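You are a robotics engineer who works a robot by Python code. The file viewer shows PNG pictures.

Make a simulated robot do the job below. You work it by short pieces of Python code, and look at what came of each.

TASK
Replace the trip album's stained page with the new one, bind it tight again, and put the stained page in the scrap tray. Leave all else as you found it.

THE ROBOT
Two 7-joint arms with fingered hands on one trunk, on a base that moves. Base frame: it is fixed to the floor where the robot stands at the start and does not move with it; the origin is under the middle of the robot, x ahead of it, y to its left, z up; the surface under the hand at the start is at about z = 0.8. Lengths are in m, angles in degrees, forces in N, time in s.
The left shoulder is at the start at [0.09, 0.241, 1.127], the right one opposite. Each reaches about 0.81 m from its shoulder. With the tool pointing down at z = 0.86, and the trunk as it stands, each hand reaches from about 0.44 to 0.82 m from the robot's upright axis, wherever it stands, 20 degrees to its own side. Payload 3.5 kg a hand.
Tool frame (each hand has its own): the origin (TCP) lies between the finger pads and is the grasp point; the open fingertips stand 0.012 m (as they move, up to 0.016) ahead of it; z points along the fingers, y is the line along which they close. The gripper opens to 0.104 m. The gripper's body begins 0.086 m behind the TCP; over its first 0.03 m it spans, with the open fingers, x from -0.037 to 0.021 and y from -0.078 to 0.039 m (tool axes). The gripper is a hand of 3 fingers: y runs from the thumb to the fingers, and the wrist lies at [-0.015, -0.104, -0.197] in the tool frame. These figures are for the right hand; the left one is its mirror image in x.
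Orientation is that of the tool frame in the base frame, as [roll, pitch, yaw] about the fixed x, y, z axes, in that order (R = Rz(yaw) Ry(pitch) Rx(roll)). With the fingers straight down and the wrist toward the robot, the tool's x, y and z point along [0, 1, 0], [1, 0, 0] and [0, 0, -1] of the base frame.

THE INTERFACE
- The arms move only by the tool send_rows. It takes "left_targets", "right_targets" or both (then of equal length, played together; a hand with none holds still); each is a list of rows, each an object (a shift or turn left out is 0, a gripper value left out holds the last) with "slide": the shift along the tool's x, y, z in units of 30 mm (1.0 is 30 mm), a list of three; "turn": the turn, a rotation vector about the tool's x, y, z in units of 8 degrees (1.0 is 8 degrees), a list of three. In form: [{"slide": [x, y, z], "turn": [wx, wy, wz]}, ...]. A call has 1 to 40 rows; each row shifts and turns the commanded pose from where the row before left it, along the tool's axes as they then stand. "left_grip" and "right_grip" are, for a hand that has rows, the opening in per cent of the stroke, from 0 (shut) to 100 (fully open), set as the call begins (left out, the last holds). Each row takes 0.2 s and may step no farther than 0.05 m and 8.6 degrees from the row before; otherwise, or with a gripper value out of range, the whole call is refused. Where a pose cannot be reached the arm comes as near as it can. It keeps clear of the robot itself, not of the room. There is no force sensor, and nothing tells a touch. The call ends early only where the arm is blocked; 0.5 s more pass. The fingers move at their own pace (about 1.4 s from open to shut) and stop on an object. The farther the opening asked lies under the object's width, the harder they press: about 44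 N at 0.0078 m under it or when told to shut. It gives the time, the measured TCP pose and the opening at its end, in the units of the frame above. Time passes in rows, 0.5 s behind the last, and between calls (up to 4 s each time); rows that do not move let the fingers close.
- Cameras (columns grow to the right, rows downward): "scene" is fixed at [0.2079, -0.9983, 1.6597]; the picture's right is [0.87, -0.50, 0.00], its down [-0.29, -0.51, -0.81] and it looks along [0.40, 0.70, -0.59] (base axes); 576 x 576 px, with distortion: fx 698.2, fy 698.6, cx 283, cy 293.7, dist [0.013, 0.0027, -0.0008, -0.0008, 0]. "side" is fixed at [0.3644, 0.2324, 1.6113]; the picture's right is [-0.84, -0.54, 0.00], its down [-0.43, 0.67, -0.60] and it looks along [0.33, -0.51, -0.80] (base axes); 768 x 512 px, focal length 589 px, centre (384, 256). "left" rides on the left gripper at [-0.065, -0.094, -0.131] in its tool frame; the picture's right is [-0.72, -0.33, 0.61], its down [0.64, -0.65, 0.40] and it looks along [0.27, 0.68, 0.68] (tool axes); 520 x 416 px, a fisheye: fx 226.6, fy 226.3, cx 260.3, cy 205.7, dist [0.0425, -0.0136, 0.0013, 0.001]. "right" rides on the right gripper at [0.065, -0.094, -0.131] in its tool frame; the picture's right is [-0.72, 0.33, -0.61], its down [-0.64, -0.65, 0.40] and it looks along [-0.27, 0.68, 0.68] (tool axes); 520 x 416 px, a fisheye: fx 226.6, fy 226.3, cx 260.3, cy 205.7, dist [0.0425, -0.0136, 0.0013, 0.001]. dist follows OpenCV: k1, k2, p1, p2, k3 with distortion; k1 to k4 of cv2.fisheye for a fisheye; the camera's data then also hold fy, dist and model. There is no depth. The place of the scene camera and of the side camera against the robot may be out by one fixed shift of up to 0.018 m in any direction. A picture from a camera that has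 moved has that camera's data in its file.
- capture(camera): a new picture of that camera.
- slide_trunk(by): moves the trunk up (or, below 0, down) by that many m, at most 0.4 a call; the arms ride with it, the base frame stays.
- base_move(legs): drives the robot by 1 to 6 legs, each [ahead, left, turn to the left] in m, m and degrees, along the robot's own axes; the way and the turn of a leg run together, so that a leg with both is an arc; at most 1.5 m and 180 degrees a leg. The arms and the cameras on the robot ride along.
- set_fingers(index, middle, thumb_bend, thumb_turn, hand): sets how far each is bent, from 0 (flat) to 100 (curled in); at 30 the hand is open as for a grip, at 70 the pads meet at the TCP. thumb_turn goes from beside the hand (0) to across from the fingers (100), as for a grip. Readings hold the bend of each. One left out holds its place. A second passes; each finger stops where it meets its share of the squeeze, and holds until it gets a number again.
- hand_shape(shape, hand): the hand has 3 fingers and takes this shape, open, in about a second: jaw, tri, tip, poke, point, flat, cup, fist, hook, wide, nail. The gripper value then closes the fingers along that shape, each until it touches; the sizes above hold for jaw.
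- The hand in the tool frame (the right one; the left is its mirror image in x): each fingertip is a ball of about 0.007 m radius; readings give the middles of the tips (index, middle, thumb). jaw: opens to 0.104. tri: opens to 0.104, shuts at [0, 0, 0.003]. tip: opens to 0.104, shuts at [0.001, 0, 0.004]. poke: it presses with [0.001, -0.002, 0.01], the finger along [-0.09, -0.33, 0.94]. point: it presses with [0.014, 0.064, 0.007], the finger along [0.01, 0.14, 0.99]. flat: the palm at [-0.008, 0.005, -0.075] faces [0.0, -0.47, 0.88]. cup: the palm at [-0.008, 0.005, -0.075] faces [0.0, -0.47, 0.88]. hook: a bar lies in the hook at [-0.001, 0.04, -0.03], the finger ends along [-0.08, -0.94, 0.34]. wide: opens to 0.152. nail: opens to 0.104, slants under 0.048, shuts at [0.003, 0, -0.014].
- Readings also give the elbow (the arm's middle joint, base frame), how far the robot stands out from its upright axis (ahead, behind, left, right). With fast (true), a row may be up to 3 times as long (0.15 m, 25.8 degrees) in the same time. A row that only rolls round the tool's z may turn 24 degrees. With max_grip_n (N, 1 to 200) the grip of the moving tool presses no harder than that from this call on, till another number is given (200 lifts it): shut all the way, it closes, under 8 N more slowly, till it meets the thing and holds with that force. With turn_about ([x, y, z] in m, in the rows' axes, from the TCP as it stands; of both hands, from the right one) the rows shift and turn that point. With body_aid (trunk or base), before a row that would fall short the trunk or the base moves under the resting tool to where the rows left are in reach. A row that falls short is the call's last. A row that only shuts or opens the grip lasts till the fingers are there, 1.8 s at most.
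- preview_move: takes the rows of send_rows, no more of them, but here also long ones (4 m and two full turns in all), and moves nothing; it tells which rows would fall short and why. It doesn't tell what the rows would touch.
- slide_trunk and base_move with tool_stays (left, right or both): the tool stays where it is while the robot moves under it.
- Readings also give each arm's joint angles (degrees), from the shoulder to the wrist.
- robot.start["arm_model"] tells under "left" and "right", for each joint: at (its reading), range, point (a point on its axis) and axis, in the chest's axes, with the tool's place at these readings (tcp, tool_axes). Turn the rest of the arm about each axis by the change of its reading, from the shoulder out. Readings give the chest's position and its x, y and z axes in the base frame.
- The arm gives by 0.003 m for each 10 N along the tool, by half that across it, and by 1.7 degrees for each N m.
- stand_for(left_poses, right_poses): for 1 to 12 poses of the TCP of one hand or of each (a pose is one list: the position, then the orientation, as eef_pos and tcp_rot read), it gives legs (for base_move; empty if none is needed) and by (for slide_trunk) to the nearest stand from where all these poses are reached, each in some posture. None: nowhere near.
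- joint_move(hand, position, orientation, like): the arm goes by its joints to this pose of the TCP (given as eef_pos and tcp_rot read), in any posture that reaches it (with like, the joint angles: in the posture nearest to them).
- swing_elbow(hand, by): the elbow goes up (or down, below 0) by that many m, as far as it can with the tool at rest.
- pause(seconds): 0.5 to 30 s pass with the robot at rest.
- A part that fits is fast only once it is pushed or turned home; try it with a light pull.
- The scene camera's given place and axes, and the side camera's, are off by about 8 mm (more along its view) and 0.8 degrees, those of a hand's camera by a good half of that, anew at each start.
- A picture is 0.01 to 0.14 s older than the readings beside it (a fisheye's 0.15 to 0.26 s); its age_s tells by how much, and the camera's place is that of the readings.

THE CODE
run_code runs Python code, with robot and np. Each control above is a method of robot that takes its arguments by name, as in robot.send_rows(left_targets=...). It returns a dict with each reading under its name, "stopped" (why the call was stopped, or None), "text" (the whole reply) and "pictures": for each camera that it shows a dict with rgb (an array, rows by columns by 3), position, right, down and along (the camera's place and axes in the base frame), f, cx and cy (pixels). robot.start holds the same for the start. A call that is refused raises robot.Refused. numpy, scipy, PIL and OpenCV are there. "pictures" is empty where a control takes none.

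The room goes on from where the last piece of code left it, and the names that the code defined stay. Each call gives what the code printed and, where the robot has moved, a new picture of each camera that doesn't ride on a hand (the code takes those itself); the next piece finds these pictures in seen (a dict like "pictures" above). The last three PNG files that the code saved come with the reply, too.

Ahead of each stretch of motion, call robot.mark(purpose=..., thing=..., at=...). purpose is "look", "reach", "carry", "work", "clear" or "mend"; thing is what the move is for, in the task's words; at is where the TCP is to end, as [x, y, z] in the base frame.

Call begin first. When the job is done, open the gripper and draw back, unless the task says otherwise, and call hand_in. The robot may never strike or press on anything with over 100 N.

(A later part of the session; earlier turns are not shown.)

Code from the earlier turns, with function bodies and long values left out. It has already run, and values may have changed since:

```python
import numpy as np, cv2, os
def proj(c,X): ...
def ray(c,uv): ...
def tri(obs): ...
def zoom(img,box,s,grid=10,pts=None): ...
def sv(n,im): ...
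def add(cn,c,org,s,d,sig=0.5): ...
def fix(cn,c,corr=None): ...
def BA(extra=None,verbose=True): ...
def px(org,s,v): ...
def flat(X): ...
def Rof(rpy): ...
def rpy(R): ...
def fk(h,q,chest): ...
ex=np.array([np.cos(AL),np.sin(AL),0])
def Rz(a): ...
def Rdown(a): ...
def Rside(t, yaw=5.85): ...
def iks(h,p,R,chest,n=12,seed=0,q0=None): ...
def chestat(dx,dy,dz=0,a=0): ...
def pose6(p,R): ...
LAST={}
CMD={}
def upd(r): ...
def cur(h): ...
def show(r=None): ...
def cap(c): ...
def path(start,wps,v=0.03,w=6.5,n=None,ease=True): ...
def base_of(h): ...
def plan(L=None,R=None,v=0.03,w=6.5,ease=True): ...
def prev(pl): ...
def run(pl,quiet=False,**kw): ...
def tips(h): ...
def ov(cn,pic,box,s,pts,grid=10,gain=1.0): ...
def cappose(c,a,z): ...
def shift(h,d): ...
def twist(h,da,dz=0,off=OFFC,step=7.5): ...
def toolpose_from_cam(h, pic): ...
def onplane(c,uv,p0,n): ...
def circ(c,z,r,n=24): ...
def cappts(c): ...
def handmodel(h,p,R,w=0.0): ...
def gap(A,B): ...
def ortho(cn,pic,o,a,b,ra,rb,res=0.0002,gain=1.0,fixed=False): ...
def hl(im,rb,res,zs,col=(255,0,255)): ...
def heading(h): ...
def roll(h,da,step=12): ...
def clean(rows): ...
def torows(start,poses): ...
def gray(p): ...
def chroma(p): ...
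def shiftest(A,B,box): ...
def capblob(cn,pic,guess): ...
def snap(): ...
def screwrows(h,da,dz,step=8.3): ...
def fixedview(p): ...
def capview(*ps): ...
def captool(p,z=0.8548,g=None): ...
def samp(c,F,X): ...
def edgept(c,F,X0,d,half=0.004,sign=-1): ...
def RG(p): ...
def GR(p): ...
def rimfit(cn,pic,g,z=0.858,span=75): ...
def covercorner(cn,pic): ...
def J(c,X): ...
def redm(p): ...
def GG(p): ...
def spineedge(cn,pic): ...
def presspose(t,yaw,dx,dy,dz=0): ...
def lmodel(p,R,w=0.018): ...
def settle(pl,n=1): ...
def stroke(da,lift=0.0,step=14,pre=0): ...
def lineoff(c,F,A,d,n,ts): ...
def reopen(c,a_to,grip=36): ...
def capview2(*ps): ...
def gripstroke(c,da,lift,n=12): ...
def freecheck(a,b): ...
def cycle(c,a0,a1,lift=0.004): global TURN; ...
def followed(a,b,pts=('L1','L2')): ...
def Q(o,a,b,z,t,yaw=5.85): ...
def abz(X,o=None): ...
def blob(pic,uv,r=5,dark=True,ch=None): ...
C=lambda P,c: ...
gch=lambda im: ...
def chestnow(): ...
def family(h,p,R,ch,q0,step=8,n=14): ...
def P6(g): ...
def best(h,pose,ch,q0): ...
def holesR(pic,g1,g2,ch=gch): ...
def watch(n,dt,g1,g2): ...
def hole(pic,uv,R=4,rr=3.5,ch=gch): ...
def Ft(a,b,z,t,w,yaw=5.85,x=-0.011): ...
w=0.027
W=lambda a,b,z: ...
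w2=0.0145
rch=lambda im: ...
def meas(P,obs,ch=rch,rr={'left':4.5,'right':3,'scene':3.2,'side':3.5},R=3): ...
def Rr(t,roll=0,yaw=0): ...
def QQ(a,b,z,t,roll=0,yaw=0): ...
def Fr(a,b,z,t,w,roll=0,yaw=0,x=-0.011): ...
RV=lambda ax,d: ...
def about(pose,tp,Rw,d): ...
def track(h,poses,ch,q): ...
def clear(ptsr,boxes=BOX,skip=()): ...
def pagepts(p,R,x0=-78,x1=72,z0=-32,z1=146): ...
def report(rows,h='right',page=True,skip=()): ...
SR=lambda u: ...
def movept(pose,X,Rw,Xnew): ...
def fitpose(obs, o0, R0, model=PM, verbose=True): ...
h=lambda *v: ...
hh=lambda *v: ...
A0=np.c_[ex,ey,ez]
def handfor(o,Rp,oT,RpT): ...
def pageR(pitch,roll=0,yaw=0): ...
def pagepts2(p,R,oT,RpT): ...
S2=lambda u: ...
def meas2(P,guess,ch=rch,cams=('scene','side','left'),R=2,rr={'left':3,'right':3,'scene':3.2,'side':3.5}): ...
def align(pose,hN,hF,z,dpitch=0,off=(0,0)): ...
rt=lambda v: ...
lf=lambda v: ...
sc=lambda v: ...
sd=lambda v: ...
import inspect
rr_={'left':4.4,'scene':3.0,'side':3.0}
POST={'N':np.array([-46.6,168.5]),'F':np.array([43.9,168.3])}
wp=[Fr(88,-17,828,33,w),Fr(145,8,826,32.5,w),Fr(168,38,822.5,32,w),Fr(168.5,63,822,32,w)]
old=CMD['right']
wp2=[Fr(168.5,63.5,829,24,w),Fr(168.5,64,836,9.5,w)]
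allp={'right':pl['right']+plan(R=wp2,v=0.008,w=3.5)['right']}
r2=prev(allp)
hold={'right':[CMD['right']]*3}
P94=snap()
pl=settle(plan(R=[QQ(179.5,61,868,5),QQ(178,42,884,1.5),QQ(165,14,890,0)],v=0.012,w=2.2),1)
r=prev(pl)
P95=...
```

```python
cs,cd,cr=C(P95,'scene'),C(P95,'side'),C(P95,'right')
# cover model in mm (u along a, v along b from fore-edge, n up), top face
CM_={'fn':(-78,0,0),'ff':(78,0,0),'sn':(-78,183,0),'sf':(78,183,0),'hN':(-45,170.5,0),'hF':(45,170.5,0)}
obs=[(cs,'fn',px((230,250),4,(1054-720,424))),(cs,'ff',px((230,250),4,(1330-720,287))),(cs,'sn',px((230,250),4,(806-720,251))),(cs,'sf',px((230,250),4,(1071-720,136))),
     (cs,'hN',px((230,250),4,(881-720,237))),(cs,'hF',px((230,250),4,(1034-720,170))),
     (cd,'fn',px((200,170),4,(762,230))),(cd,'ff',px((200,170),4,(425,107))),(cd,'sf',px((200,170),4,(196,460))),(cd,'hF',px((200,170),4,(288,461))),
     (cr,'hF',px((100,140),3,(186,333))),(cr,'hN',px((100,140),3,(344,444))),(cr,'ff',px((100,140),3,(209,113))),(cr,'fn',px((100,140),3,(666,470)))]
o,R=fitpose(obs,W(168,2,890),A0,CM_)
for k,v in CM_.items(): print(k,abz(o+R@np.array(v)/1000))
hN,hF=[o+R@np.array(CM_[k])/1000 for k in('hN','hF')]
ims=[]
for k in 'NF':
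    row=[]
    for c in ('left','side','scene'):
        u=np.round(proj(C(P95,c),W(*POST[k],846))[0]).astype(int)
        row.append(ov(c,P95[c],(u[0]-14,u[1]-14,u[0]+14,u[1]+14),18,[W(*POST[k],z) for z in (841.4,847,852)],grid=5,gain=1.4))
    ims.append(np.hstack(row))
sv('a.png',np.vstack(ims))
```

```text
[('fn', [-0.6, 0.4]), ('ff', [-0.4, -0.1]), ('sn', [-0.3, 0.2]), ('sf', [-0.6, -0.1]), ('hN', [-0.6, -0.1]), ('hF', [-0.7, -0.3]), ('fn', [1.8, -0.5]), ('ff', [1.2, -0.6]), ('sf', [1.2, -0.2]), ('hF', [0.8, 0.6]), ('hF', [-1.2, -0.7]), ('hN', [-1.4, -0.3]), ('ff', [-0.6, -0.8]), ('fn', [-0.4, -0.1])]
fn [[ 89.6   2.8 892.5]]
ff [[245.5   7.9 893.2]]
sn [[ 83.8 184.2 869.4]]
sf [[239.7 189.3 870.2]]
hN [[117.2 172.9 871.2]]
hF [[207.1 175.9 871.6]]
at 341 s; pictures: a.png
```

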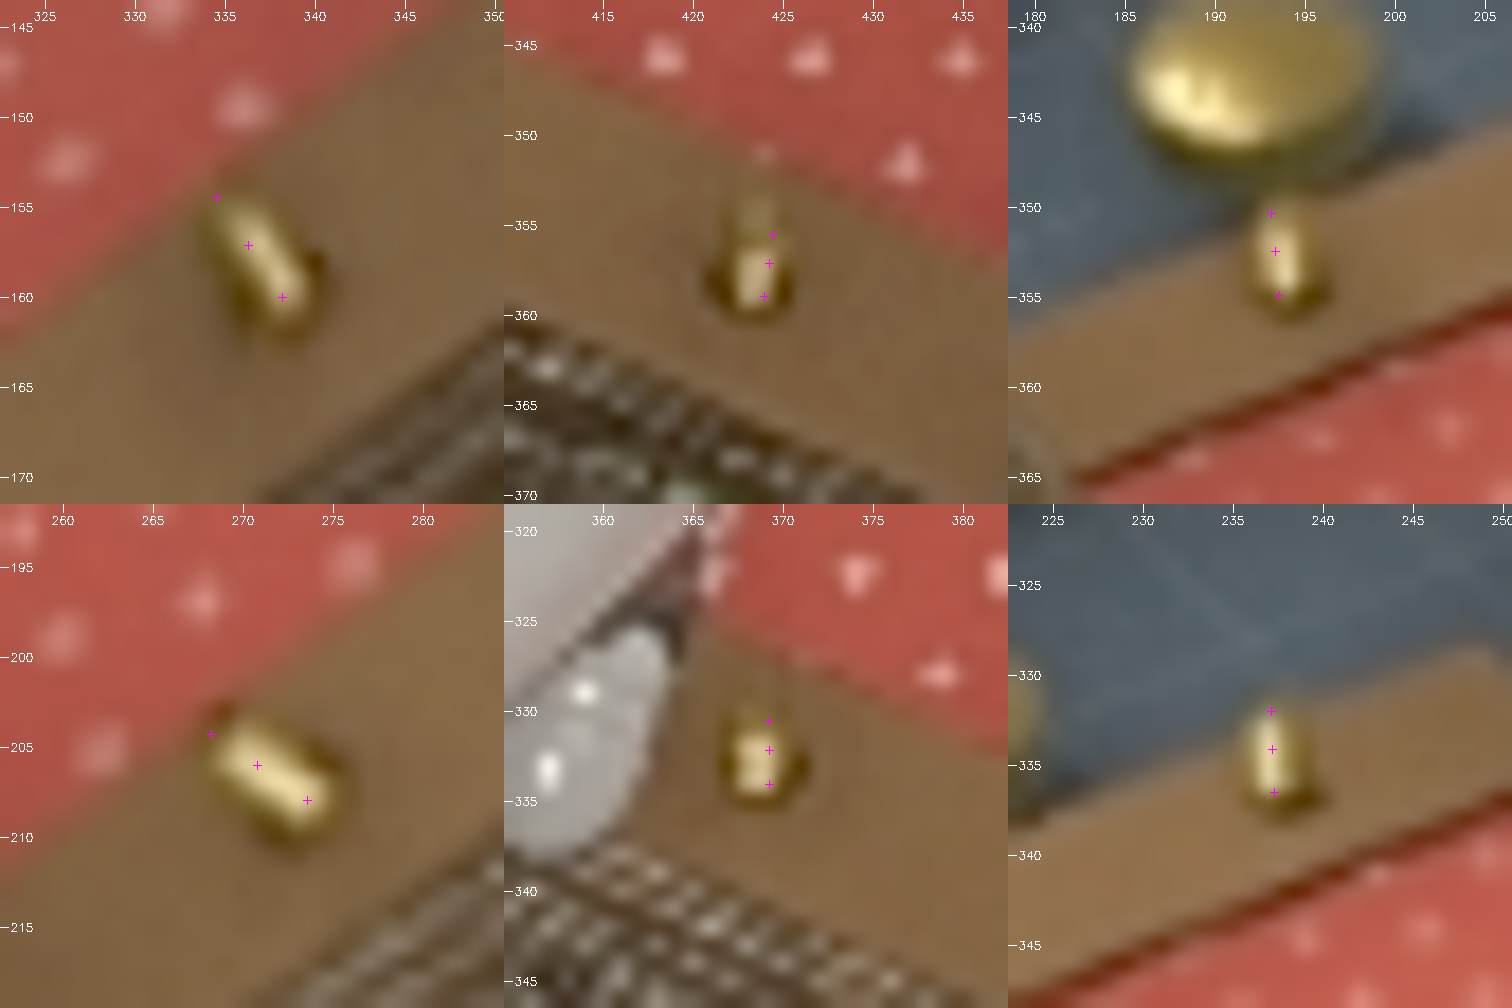

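```python
POST={'N':np.array([-46.0,168.1]),'F':np.array([44.2,168.2])}
T1=align(CMD['right'],hN,hF,861.5,dpitch=0); print(abz(T1[0]),rpy(T1[1]))
mid1=(T1[0]+0.045*ex+np.array([0,0,0.008]),T1[1])
pl=settle(plan(R=[mid1,T1],v=0.015,w=2),1); r=prev(pl)
if 'every row' in r['text']:
    run(pl); print(LAST['right_fingertips'])
    P96=snap()
    gN,gF=W(*POST['N'],861.5),W(*POST['F'],861.5)
    sv('a.png',np.hstack([ov('left',P96['left'],(235,115,365,235),7,[gN,gF],gain=1.4),ov('side',P96['side'],(340,280,460,400),7,[gN,gF],gain=1.4)]))
    sv('b.png',np.hstack([ov('scene',P96['scene'],(160,300,300,420),6,[gN,gF],gain=1.4),ov('right',P96['right'],(120,200,280,320),6,[gN,gF],gain=1.4)]))
```

```text
turn [-0.    0.27 -1.82] shift [-163.    -6.3   -9.9]
[[ -3.    7.8 880.1]] [-90.0046   0.2695   4.0281]
14 rows: every row is in reach
right fingertips at the last pose, as now bent (base frame): [[0.58, -0.28, 0.873], [0.564, -0.282, 0.873], [0.575, -0.281, 0.886]]
right pos [ 0.5752 -0.2836  0.8791] err mm [ 0.6  0.1 -1. ] deg [-0.2 -0.1  0.4] w 0.0 bend [70.0, 70.0, 70.0, 100.0] q [ 93 105 -66 128 147 -70 106]
[[0.0051, 0.0057, 0.0042], [-0.0113, 0.0064, 0.0019], [-0.0013, -0.0073, 0.0031]]
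left cam-cmd mm [0.5 0.3 1.1] [ 0.11  0.11 -0.28] | right cam-cmd mm [ 0.9 -1.7 -1.2] [-0.26 -0.04  0.55] |
at 344 s; pictures: scene, side, a.png, b.png
```

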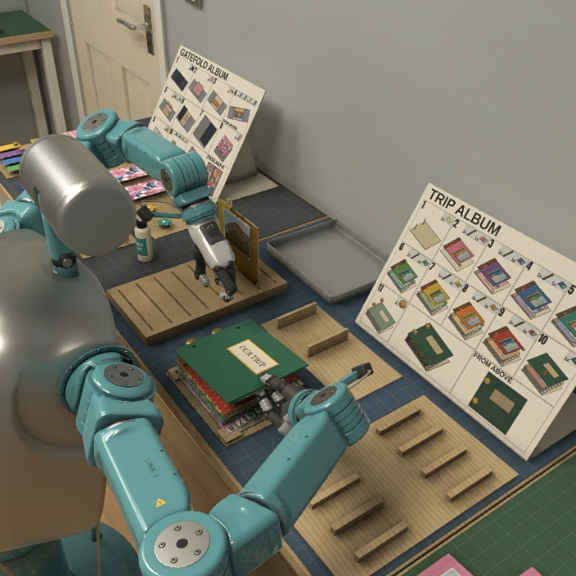

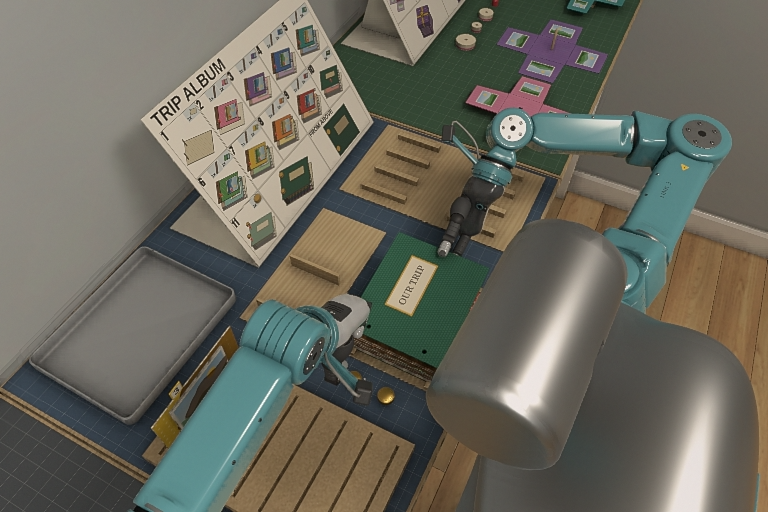

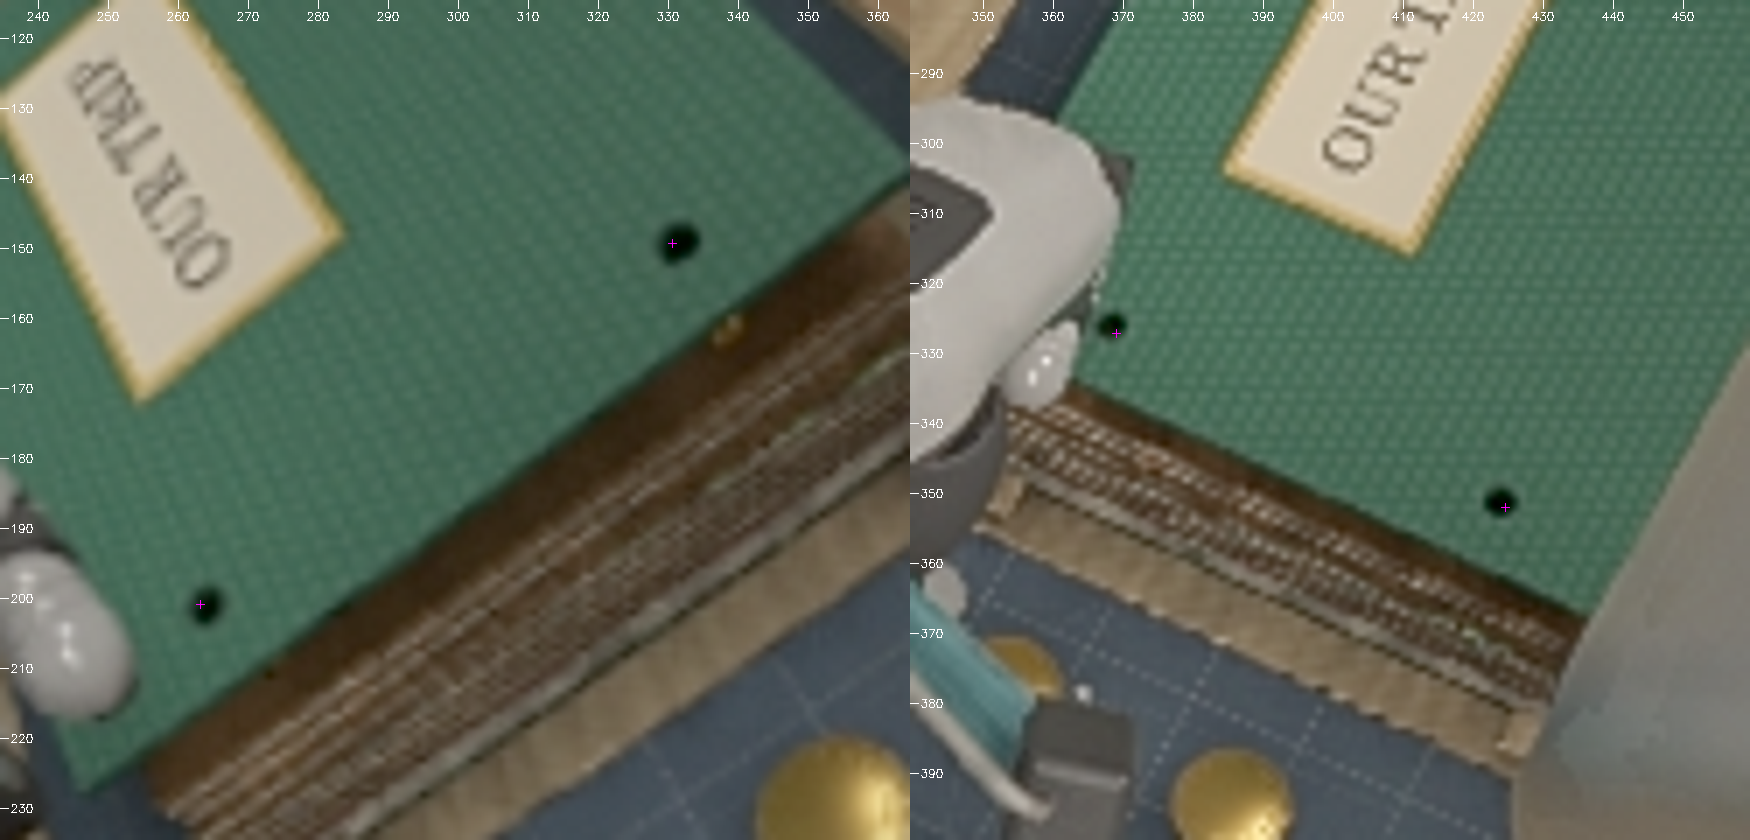

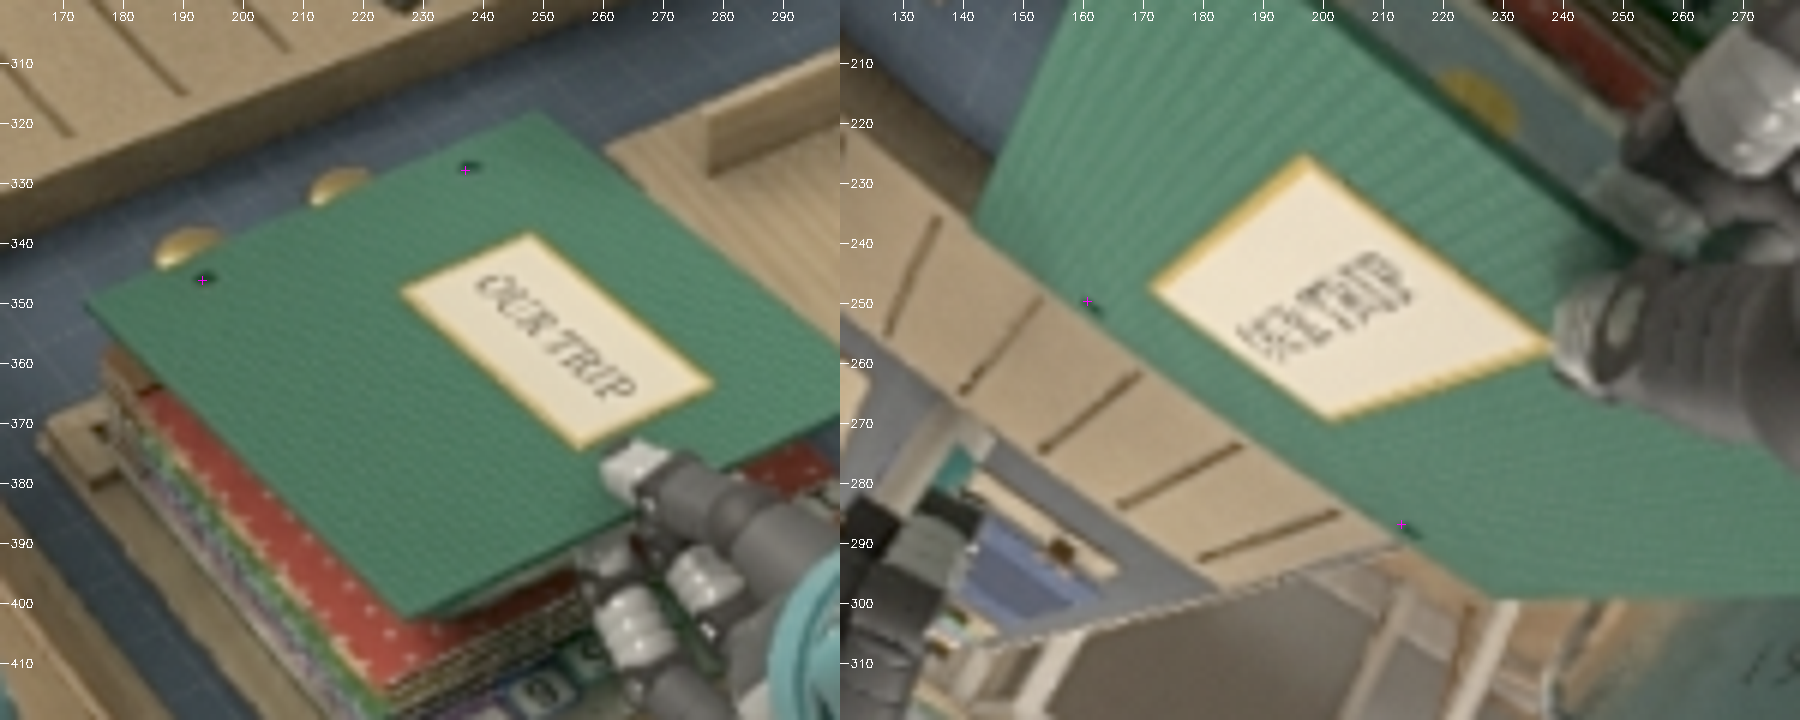

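```python
hN=meas(P96,[('scene',(193.5,346)),('side',(424,351.3)),('left',(331.5,149))],ch=gch,rr=rr_,R=1)
hF=meas(P96,[('scene',(237.5,327)),('side',(368.5,326)),('left',(264,201))],ch=gch,rr=rr_,R=1)
Ta=align(CMD['right'],hN,hF,858,dpitch=0)
Tb=align(CMD['right'],hN,hF,846,dpitch=0.5)
print(abz(Ta[0]),abz(Tb[0]))
ok=np.linalg.norm(abz((hN+hF)/2)[0][:2]-(POST['N']+POST['F'])/2)<2.5
pl=settle(plan(R=[Ta,Tb],v=0.003,w=2),1); r=prev(pl)
if ok and 'every row' in r['text']:
    robot.mark(purpose="carry",thing="the album's cover, onto the posts",at=Tb[0].tolist())
    run(pl)
    P97=snap()
    sv('a.png',np.hstack([ov('left',P97['left'],(235,115,365,235),7,[],gain=1.3),ov('side',P97['side'],(340,280,460,400),7,[],gain=1.3)]))
    sv('b.png',np.hstack([ov('scene',P97['scene'],(160,310,320,450),6,[]),ov('right',P97['right'],(150,130,360,340),4,[],gain=1.4)]))
```

```text
[[-45.5 168.3 861.7]] [[-0.3, 0.1], [0.4, 0.5], [-1.4, 0.2]] [[193.7, 345.9], [423.9, 351.4], [331.6, 149.3]]
[[ 45.  168.  861.7]] [[-0.3, 0.4], [0.2, 0.7], [-1.7, -0.1]] [[237.8, 327.3], [368.4, 326.0], [264.1, 201.2]]
turn [ 0.   -0.01  0.21] shift [-0.7 -0.1 -3.7]
turn [-0.5  -0.01  0.21] shift [ -0.7  -0.1 -15.7]
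[[ -3.1   7.8 876.4]] [[ -3.1   7.9 865.8]]
7 rows: every row is in reach
right fingertips at the last pose, as now bent (base frame): [[0.58, -0.28, 0.859], [0.564, -0.282, 0.859], [0.574, -0.281, 0.872]]
right pos [ 0.5757 -0.2841  0.8643] err mm [ 1.2 -0.5 -1.5] deg [-0.1  0.2  0.3] w 0.0 bend [70.0, 70.0, 70.0, 100.0] q [ 92 105 -68 128 145 -69 104]
left cam-cmd mm [0.2 0.4 1.1] [ 0.11  0.12 -0.28] | right cam-cmd mm [ 0.6 -1.2 -2.9] [-0.18  0.44  0.29] |
at 346 s; pictures: scene, side, a.png, b.png
```

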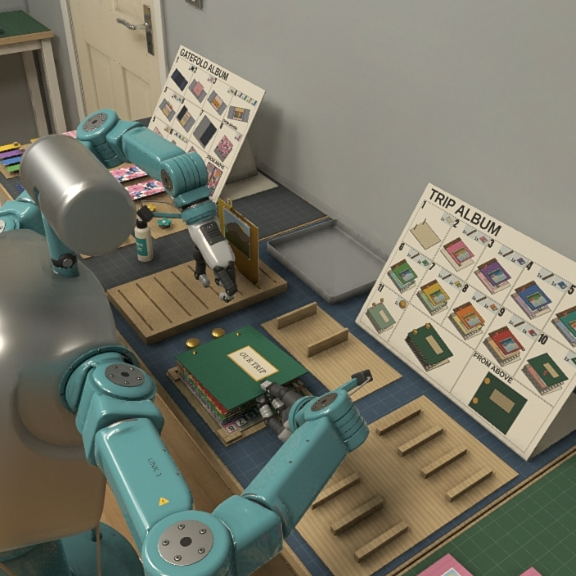

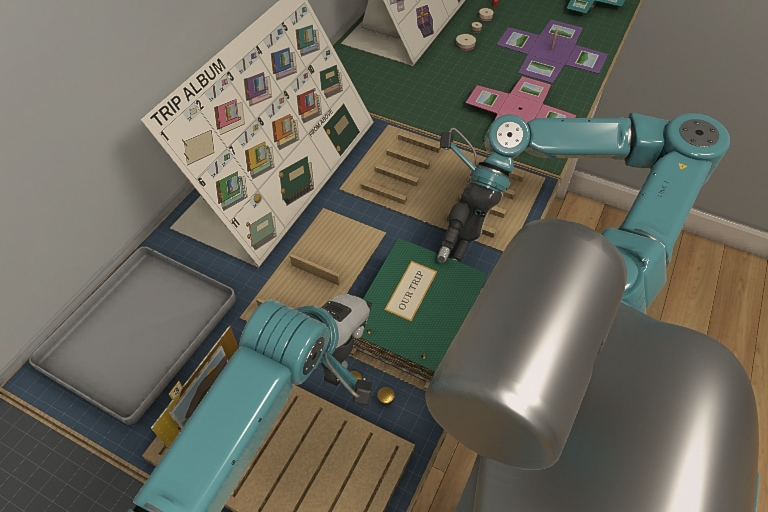

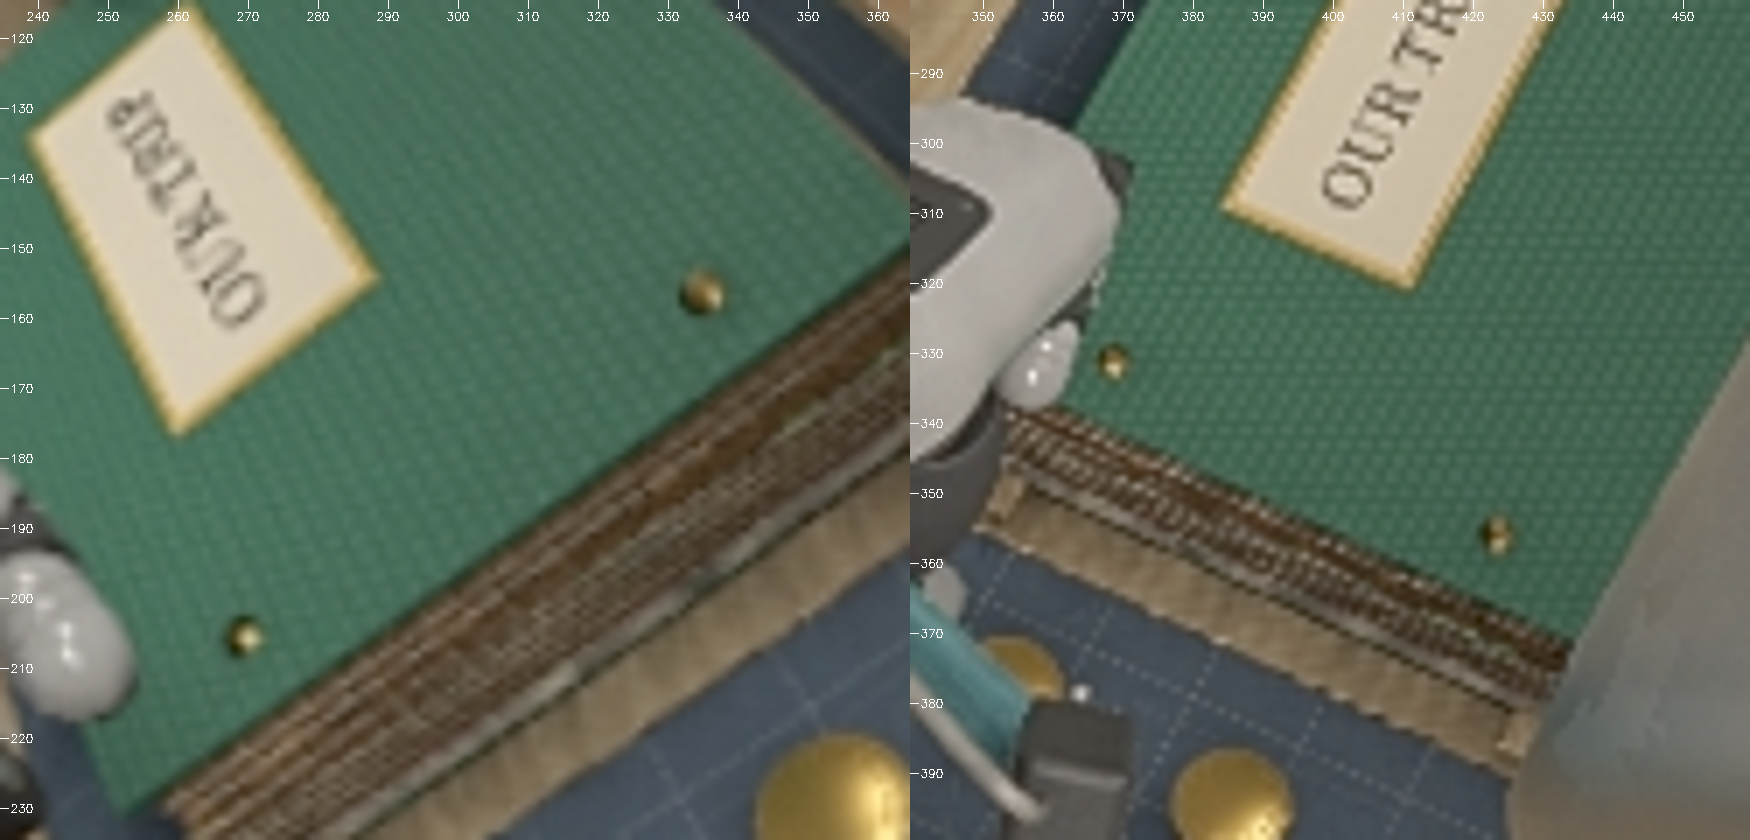

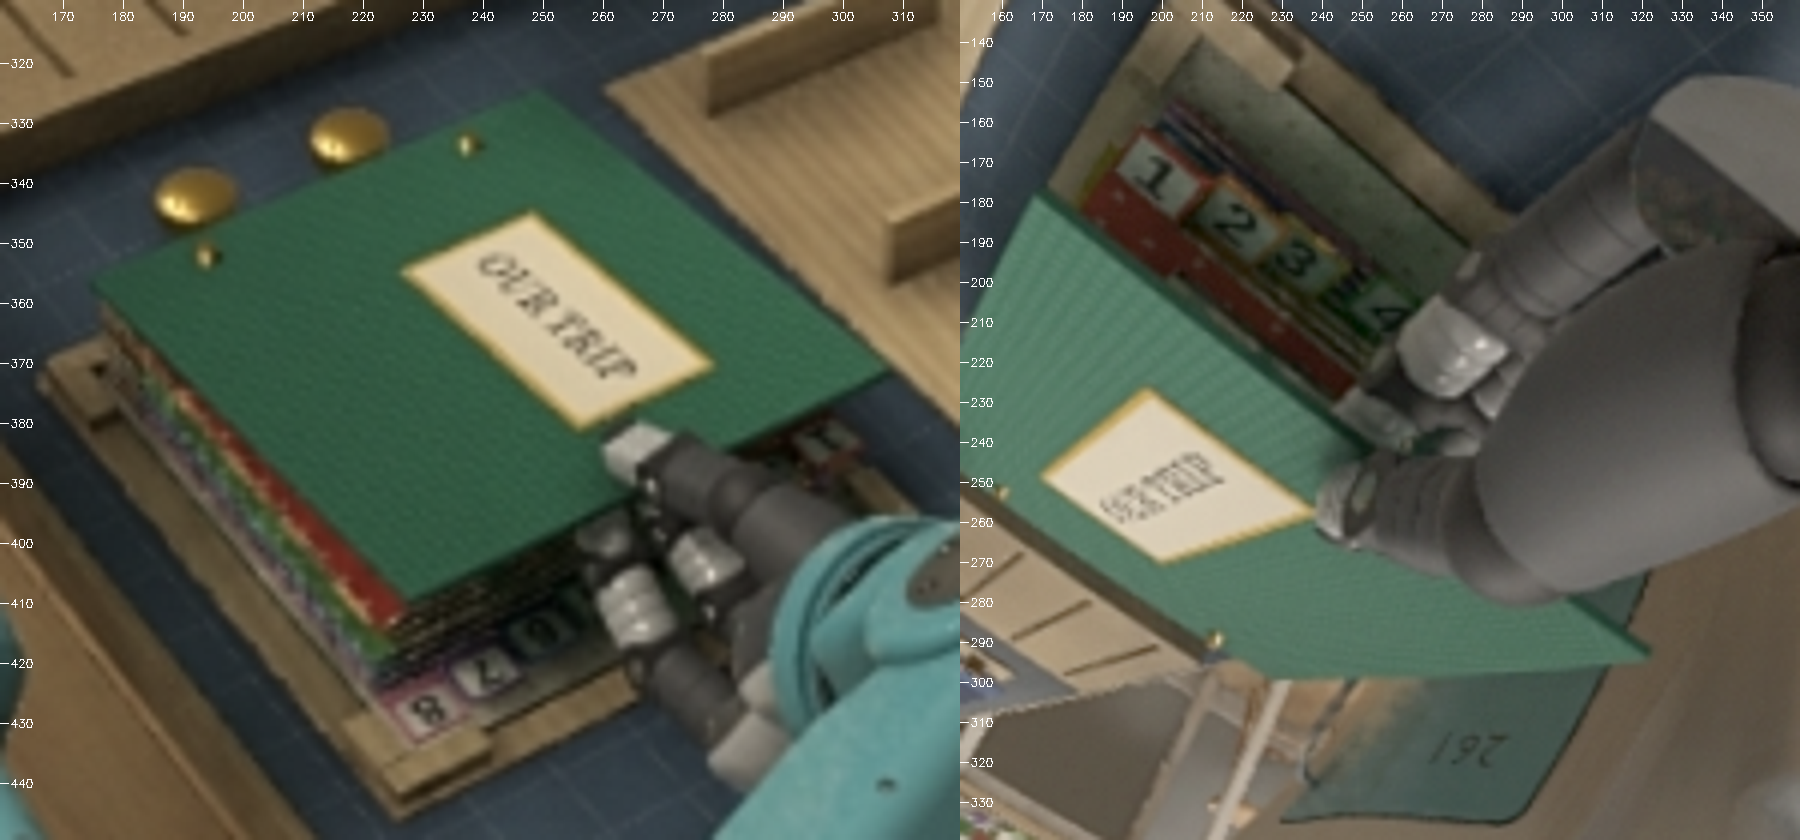

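```python
wp=[Fr(-13.5,10.5,852,3,w2,yaw=-1.2),Fr(-13,9,844,12,w2,yaw=-0.6),Fr(-12.5,7.5,836.5,22,w2),Fr(-12.5,-8,836,23,w2),Fr(-12.5,-30,840,23,w2)]
pl=settle(plan(R=wp,v=0.010,w=3.5),1); r=prev(pl)
print([abz(x[0])[0].round(1).tolist() for x in pl['right']])
if 'every row' in r['text']:
    robot.mark(purpose="clear",thing="the album's cover, let down onto the pages",at=wp[-1][0].tolist())
    run(pl,right_grip=14)
    P98=snap()
    sv('a.png',np.hstack([ov('left',P98['left'],(205,85,375,235),6,[],gain=1.3),ov('side',P98['side'],(350,230,500,380),6,[],gain=1.3)]))
    sv('b.png',np.hstack([ov('scene',P98['scene'],(160,310,320,450),6,[]),ov('right',P98['right'],(150,130,360,340),4,[],gain=1.4)]))
```

```text
13 rows: every row is in reach
right fingertips at the last pose, as now bent (base frame): [[0.585, -0.318, 0.848], [0.57, -0.321, 0.847], [0.579, -0.315, 0.859]]
[[-2.7, 6.7, 866.4], [-2.4, 6.6, 865.5], [-2.2, 7.0, 862.3], [-2.0, 7.4, 858.9], [-1.9, 7.9, 856.1], [-1.7, 8.4, 853.2], [-1.5, 8.7, 851.5], [-1.5, 2.4, 851.0], [-1.5, -8.6, 850.9], [-1.5, -17.7, 852.0], [-1.5, -25.0, 853.8], [-1.5, -28.6, 854.9], [-1.5, -28.6, 854.9]]
right pos [ 0.5808 -0.3208  0.8542] err mm [ 0.9 -1.1 -0.7] deg [-0.  -0.   0.4] w 0.0144 bend [65.0, 65.0, 65.0, 100.0] q [ 91 101 -54 128 128 -83 119]
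left cam-cmd mm [0.2 0.4 1.1] [ 0.11  0.11 -0.28] | right cam-cmd mm [ 1.6 -1.4 -3.4] [-0.1   0.2   0.32] |
at 349 s; pictures: scene, side, a.png, b.png
```

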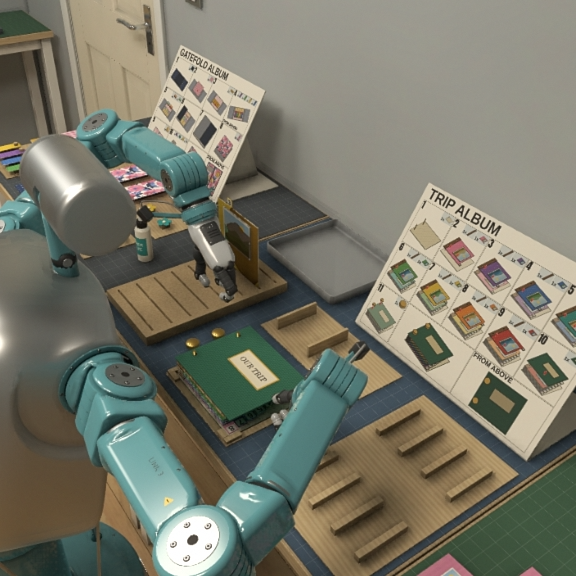

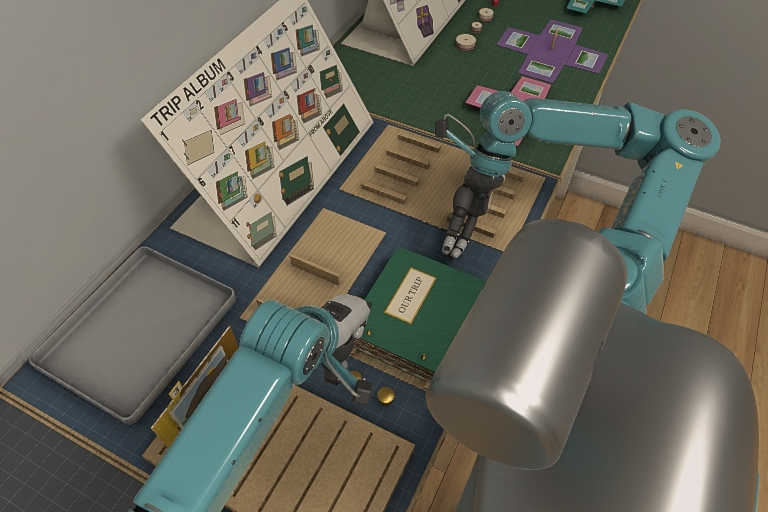

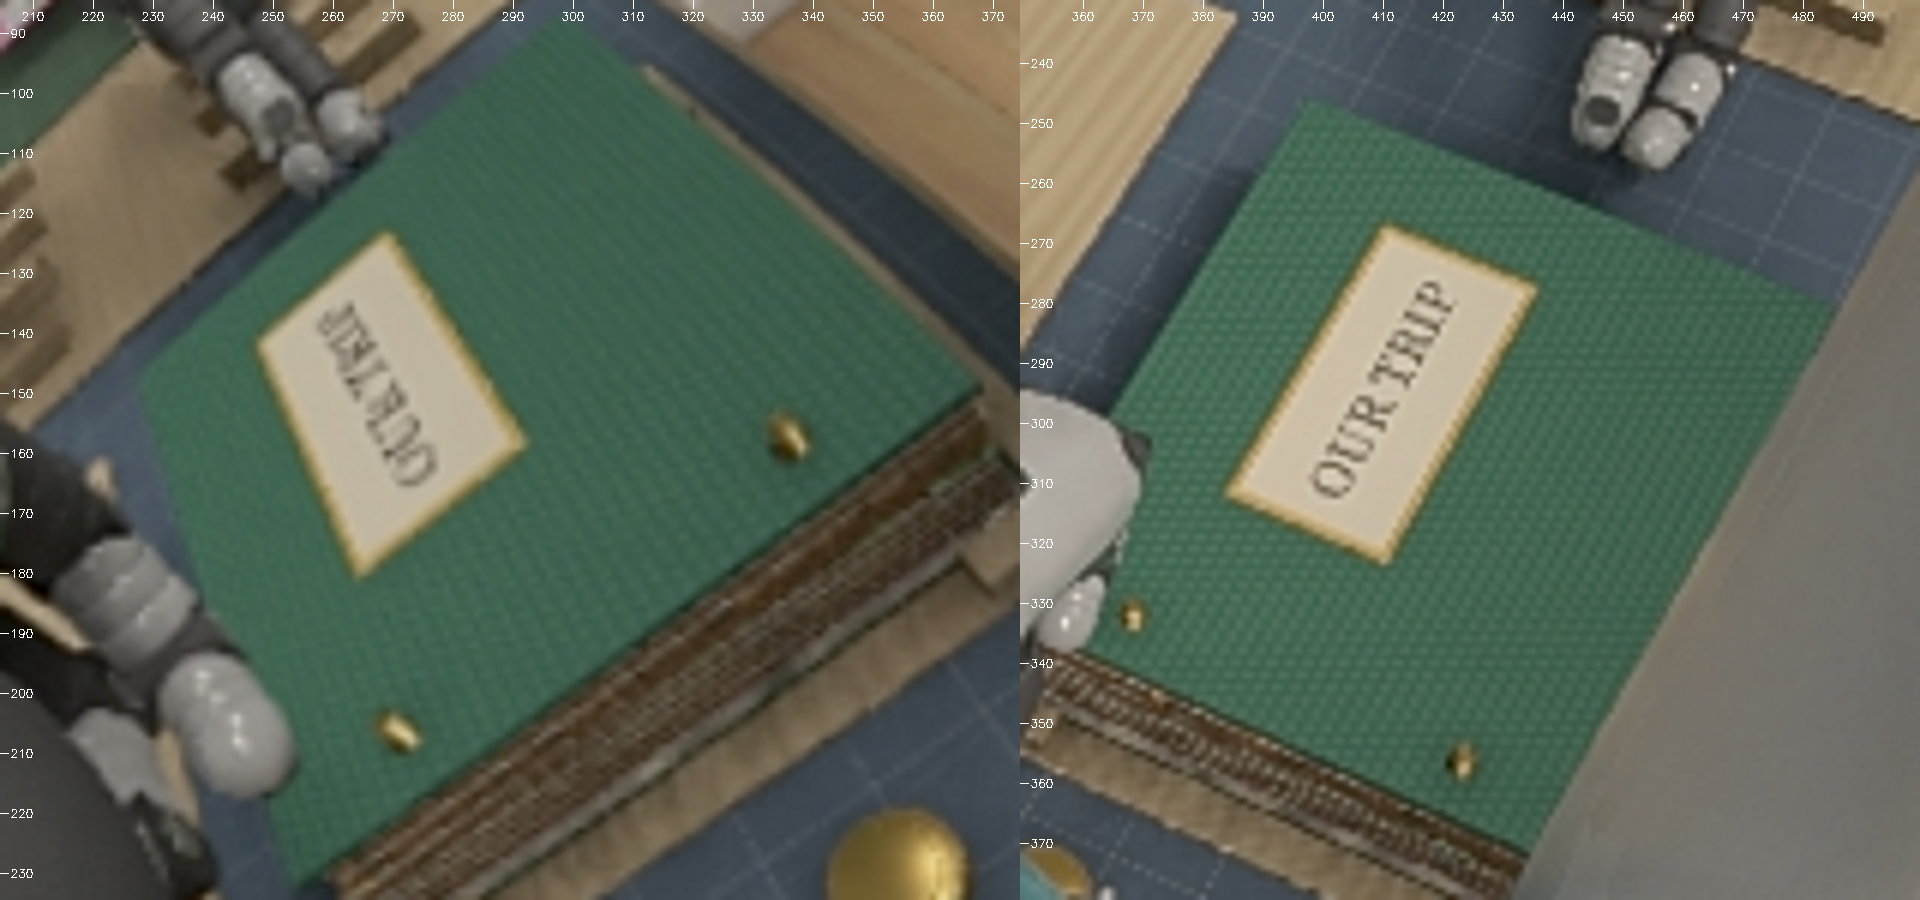

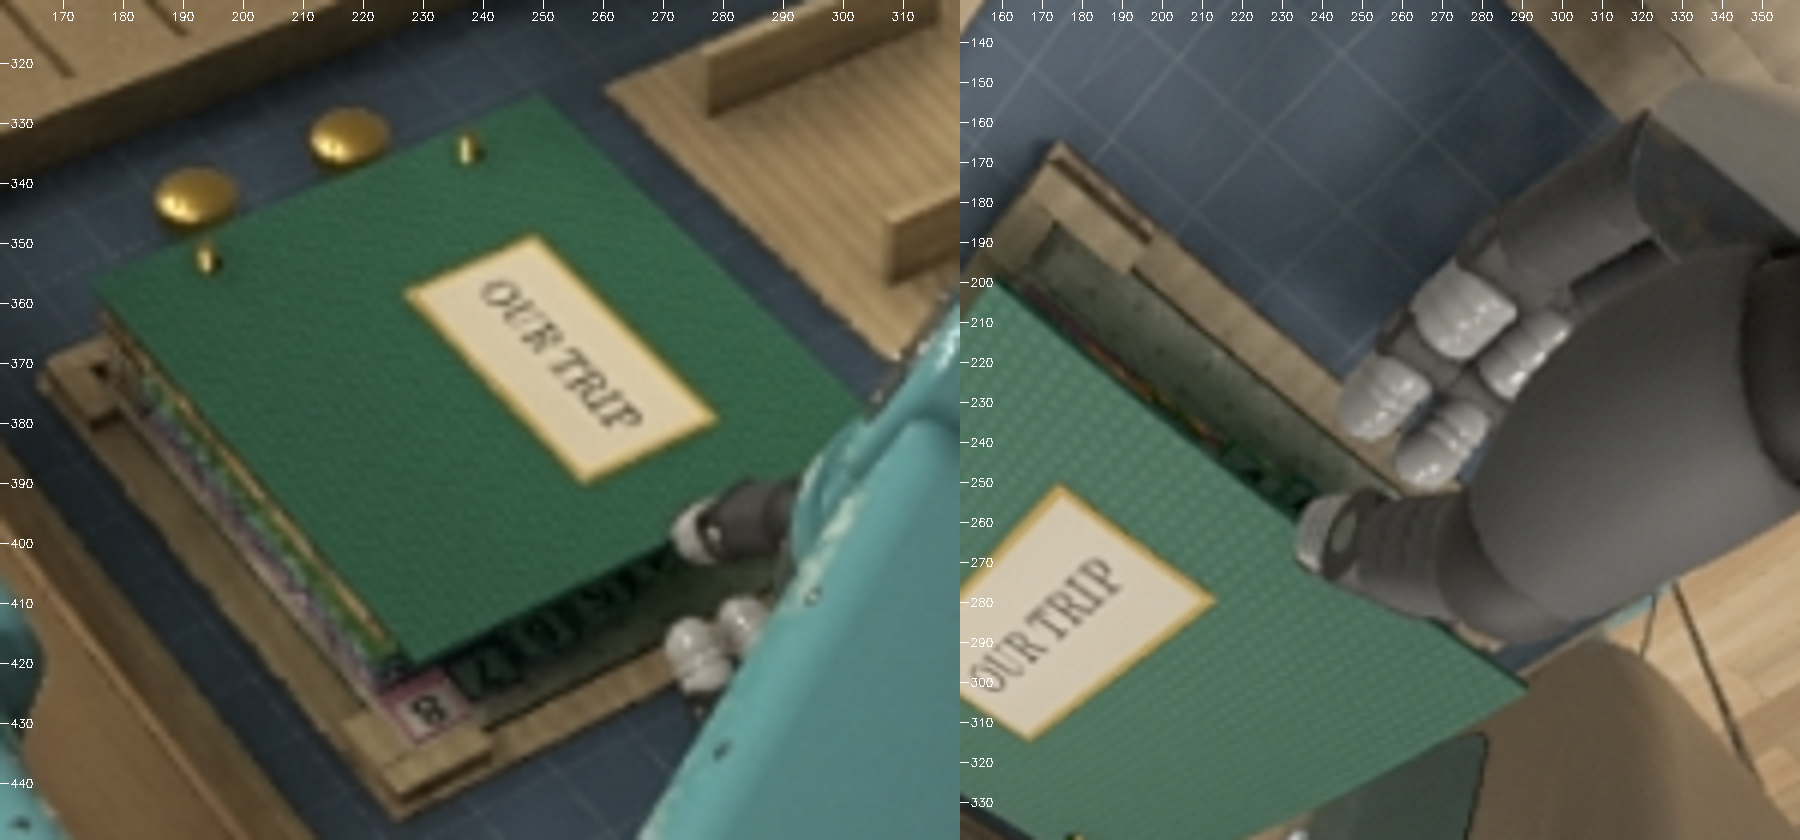

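```python
st=robot.start['pictures']
sv('a.png',np.hstack([zoom(st['scene']['rgb'],(160,310,320,450),6),zoom(P98['scene']['rgb'],(160,310,320,450),6)]))
sv('b.png',np.hstack([zoom(st['side']['rgb'],(340,230,500,410),5),zoom(P98['side']['rgb'],(340,230,500,410),5)]))
print(np.round(LAST['left_joint angles']),LAST.get('chest'), heading('left'))
print([k for k in LAST])
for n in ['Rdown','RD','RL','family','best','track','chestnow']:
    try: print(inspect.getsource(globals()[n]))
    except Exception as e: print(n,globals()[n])
```

```text
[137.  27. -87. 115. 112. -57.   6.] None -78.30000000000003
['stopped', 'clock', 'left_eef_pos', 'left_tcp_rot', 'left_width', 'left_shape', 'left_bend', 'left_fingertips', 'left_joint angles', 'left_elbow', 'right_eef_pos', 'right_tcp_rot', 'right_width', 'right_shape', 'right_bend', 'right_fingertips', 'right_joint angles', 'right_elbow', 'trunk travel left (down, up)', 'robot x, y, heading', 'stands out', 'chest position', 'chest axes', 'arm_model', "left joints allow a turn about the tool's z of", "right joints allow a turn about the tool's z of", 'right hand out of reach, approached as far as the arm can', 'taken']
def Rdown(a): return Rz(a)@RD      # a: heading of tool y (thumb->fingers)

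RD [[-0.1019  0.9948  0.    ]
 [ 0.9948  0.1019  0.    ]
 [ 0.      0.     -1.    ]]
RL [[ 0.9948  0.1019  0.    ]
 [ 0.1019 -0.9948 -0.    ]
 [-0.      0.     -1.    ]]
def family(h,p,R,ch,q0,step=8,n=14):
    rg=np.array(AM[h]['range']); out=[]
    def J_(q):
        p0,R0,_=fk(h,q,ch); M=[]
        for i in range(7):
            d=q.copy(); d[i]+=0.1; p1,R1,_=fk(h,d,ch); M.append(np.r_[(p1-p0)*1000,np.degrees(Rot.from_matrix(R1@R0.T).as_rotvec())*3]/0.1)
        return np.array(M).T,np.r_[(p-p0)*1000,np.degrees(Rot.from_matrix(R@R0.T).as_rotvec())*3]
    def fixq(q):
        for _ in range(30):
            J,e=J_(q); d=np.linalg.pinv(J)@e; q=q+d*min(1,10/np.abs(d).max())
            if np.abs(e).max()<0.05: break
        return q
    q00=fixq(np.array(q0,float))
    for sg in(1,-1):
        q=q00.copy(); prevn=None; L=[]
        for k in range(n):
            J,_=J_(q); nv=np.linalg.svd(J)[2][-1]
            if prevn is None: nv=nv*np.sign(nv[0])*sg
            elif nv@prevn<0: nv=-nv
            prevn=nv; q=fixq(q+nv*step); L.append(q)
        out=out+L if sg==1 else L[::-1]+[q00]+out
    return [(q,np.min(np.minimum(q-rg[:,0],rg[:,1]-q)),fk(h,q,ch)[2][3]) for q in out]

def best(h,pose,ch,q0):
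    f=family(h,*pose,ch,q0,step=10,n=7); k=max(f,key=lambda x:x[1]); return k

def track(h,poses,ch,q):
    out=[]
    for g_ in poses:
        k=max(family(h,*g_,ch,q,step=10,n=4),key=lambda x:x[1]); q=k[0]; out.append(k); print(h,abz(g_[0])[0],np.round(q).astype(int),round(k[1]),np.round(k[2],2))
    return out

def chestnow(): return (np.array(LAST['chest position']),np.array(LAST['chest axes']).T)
at 349 s; pictures: a.png, b.png
```

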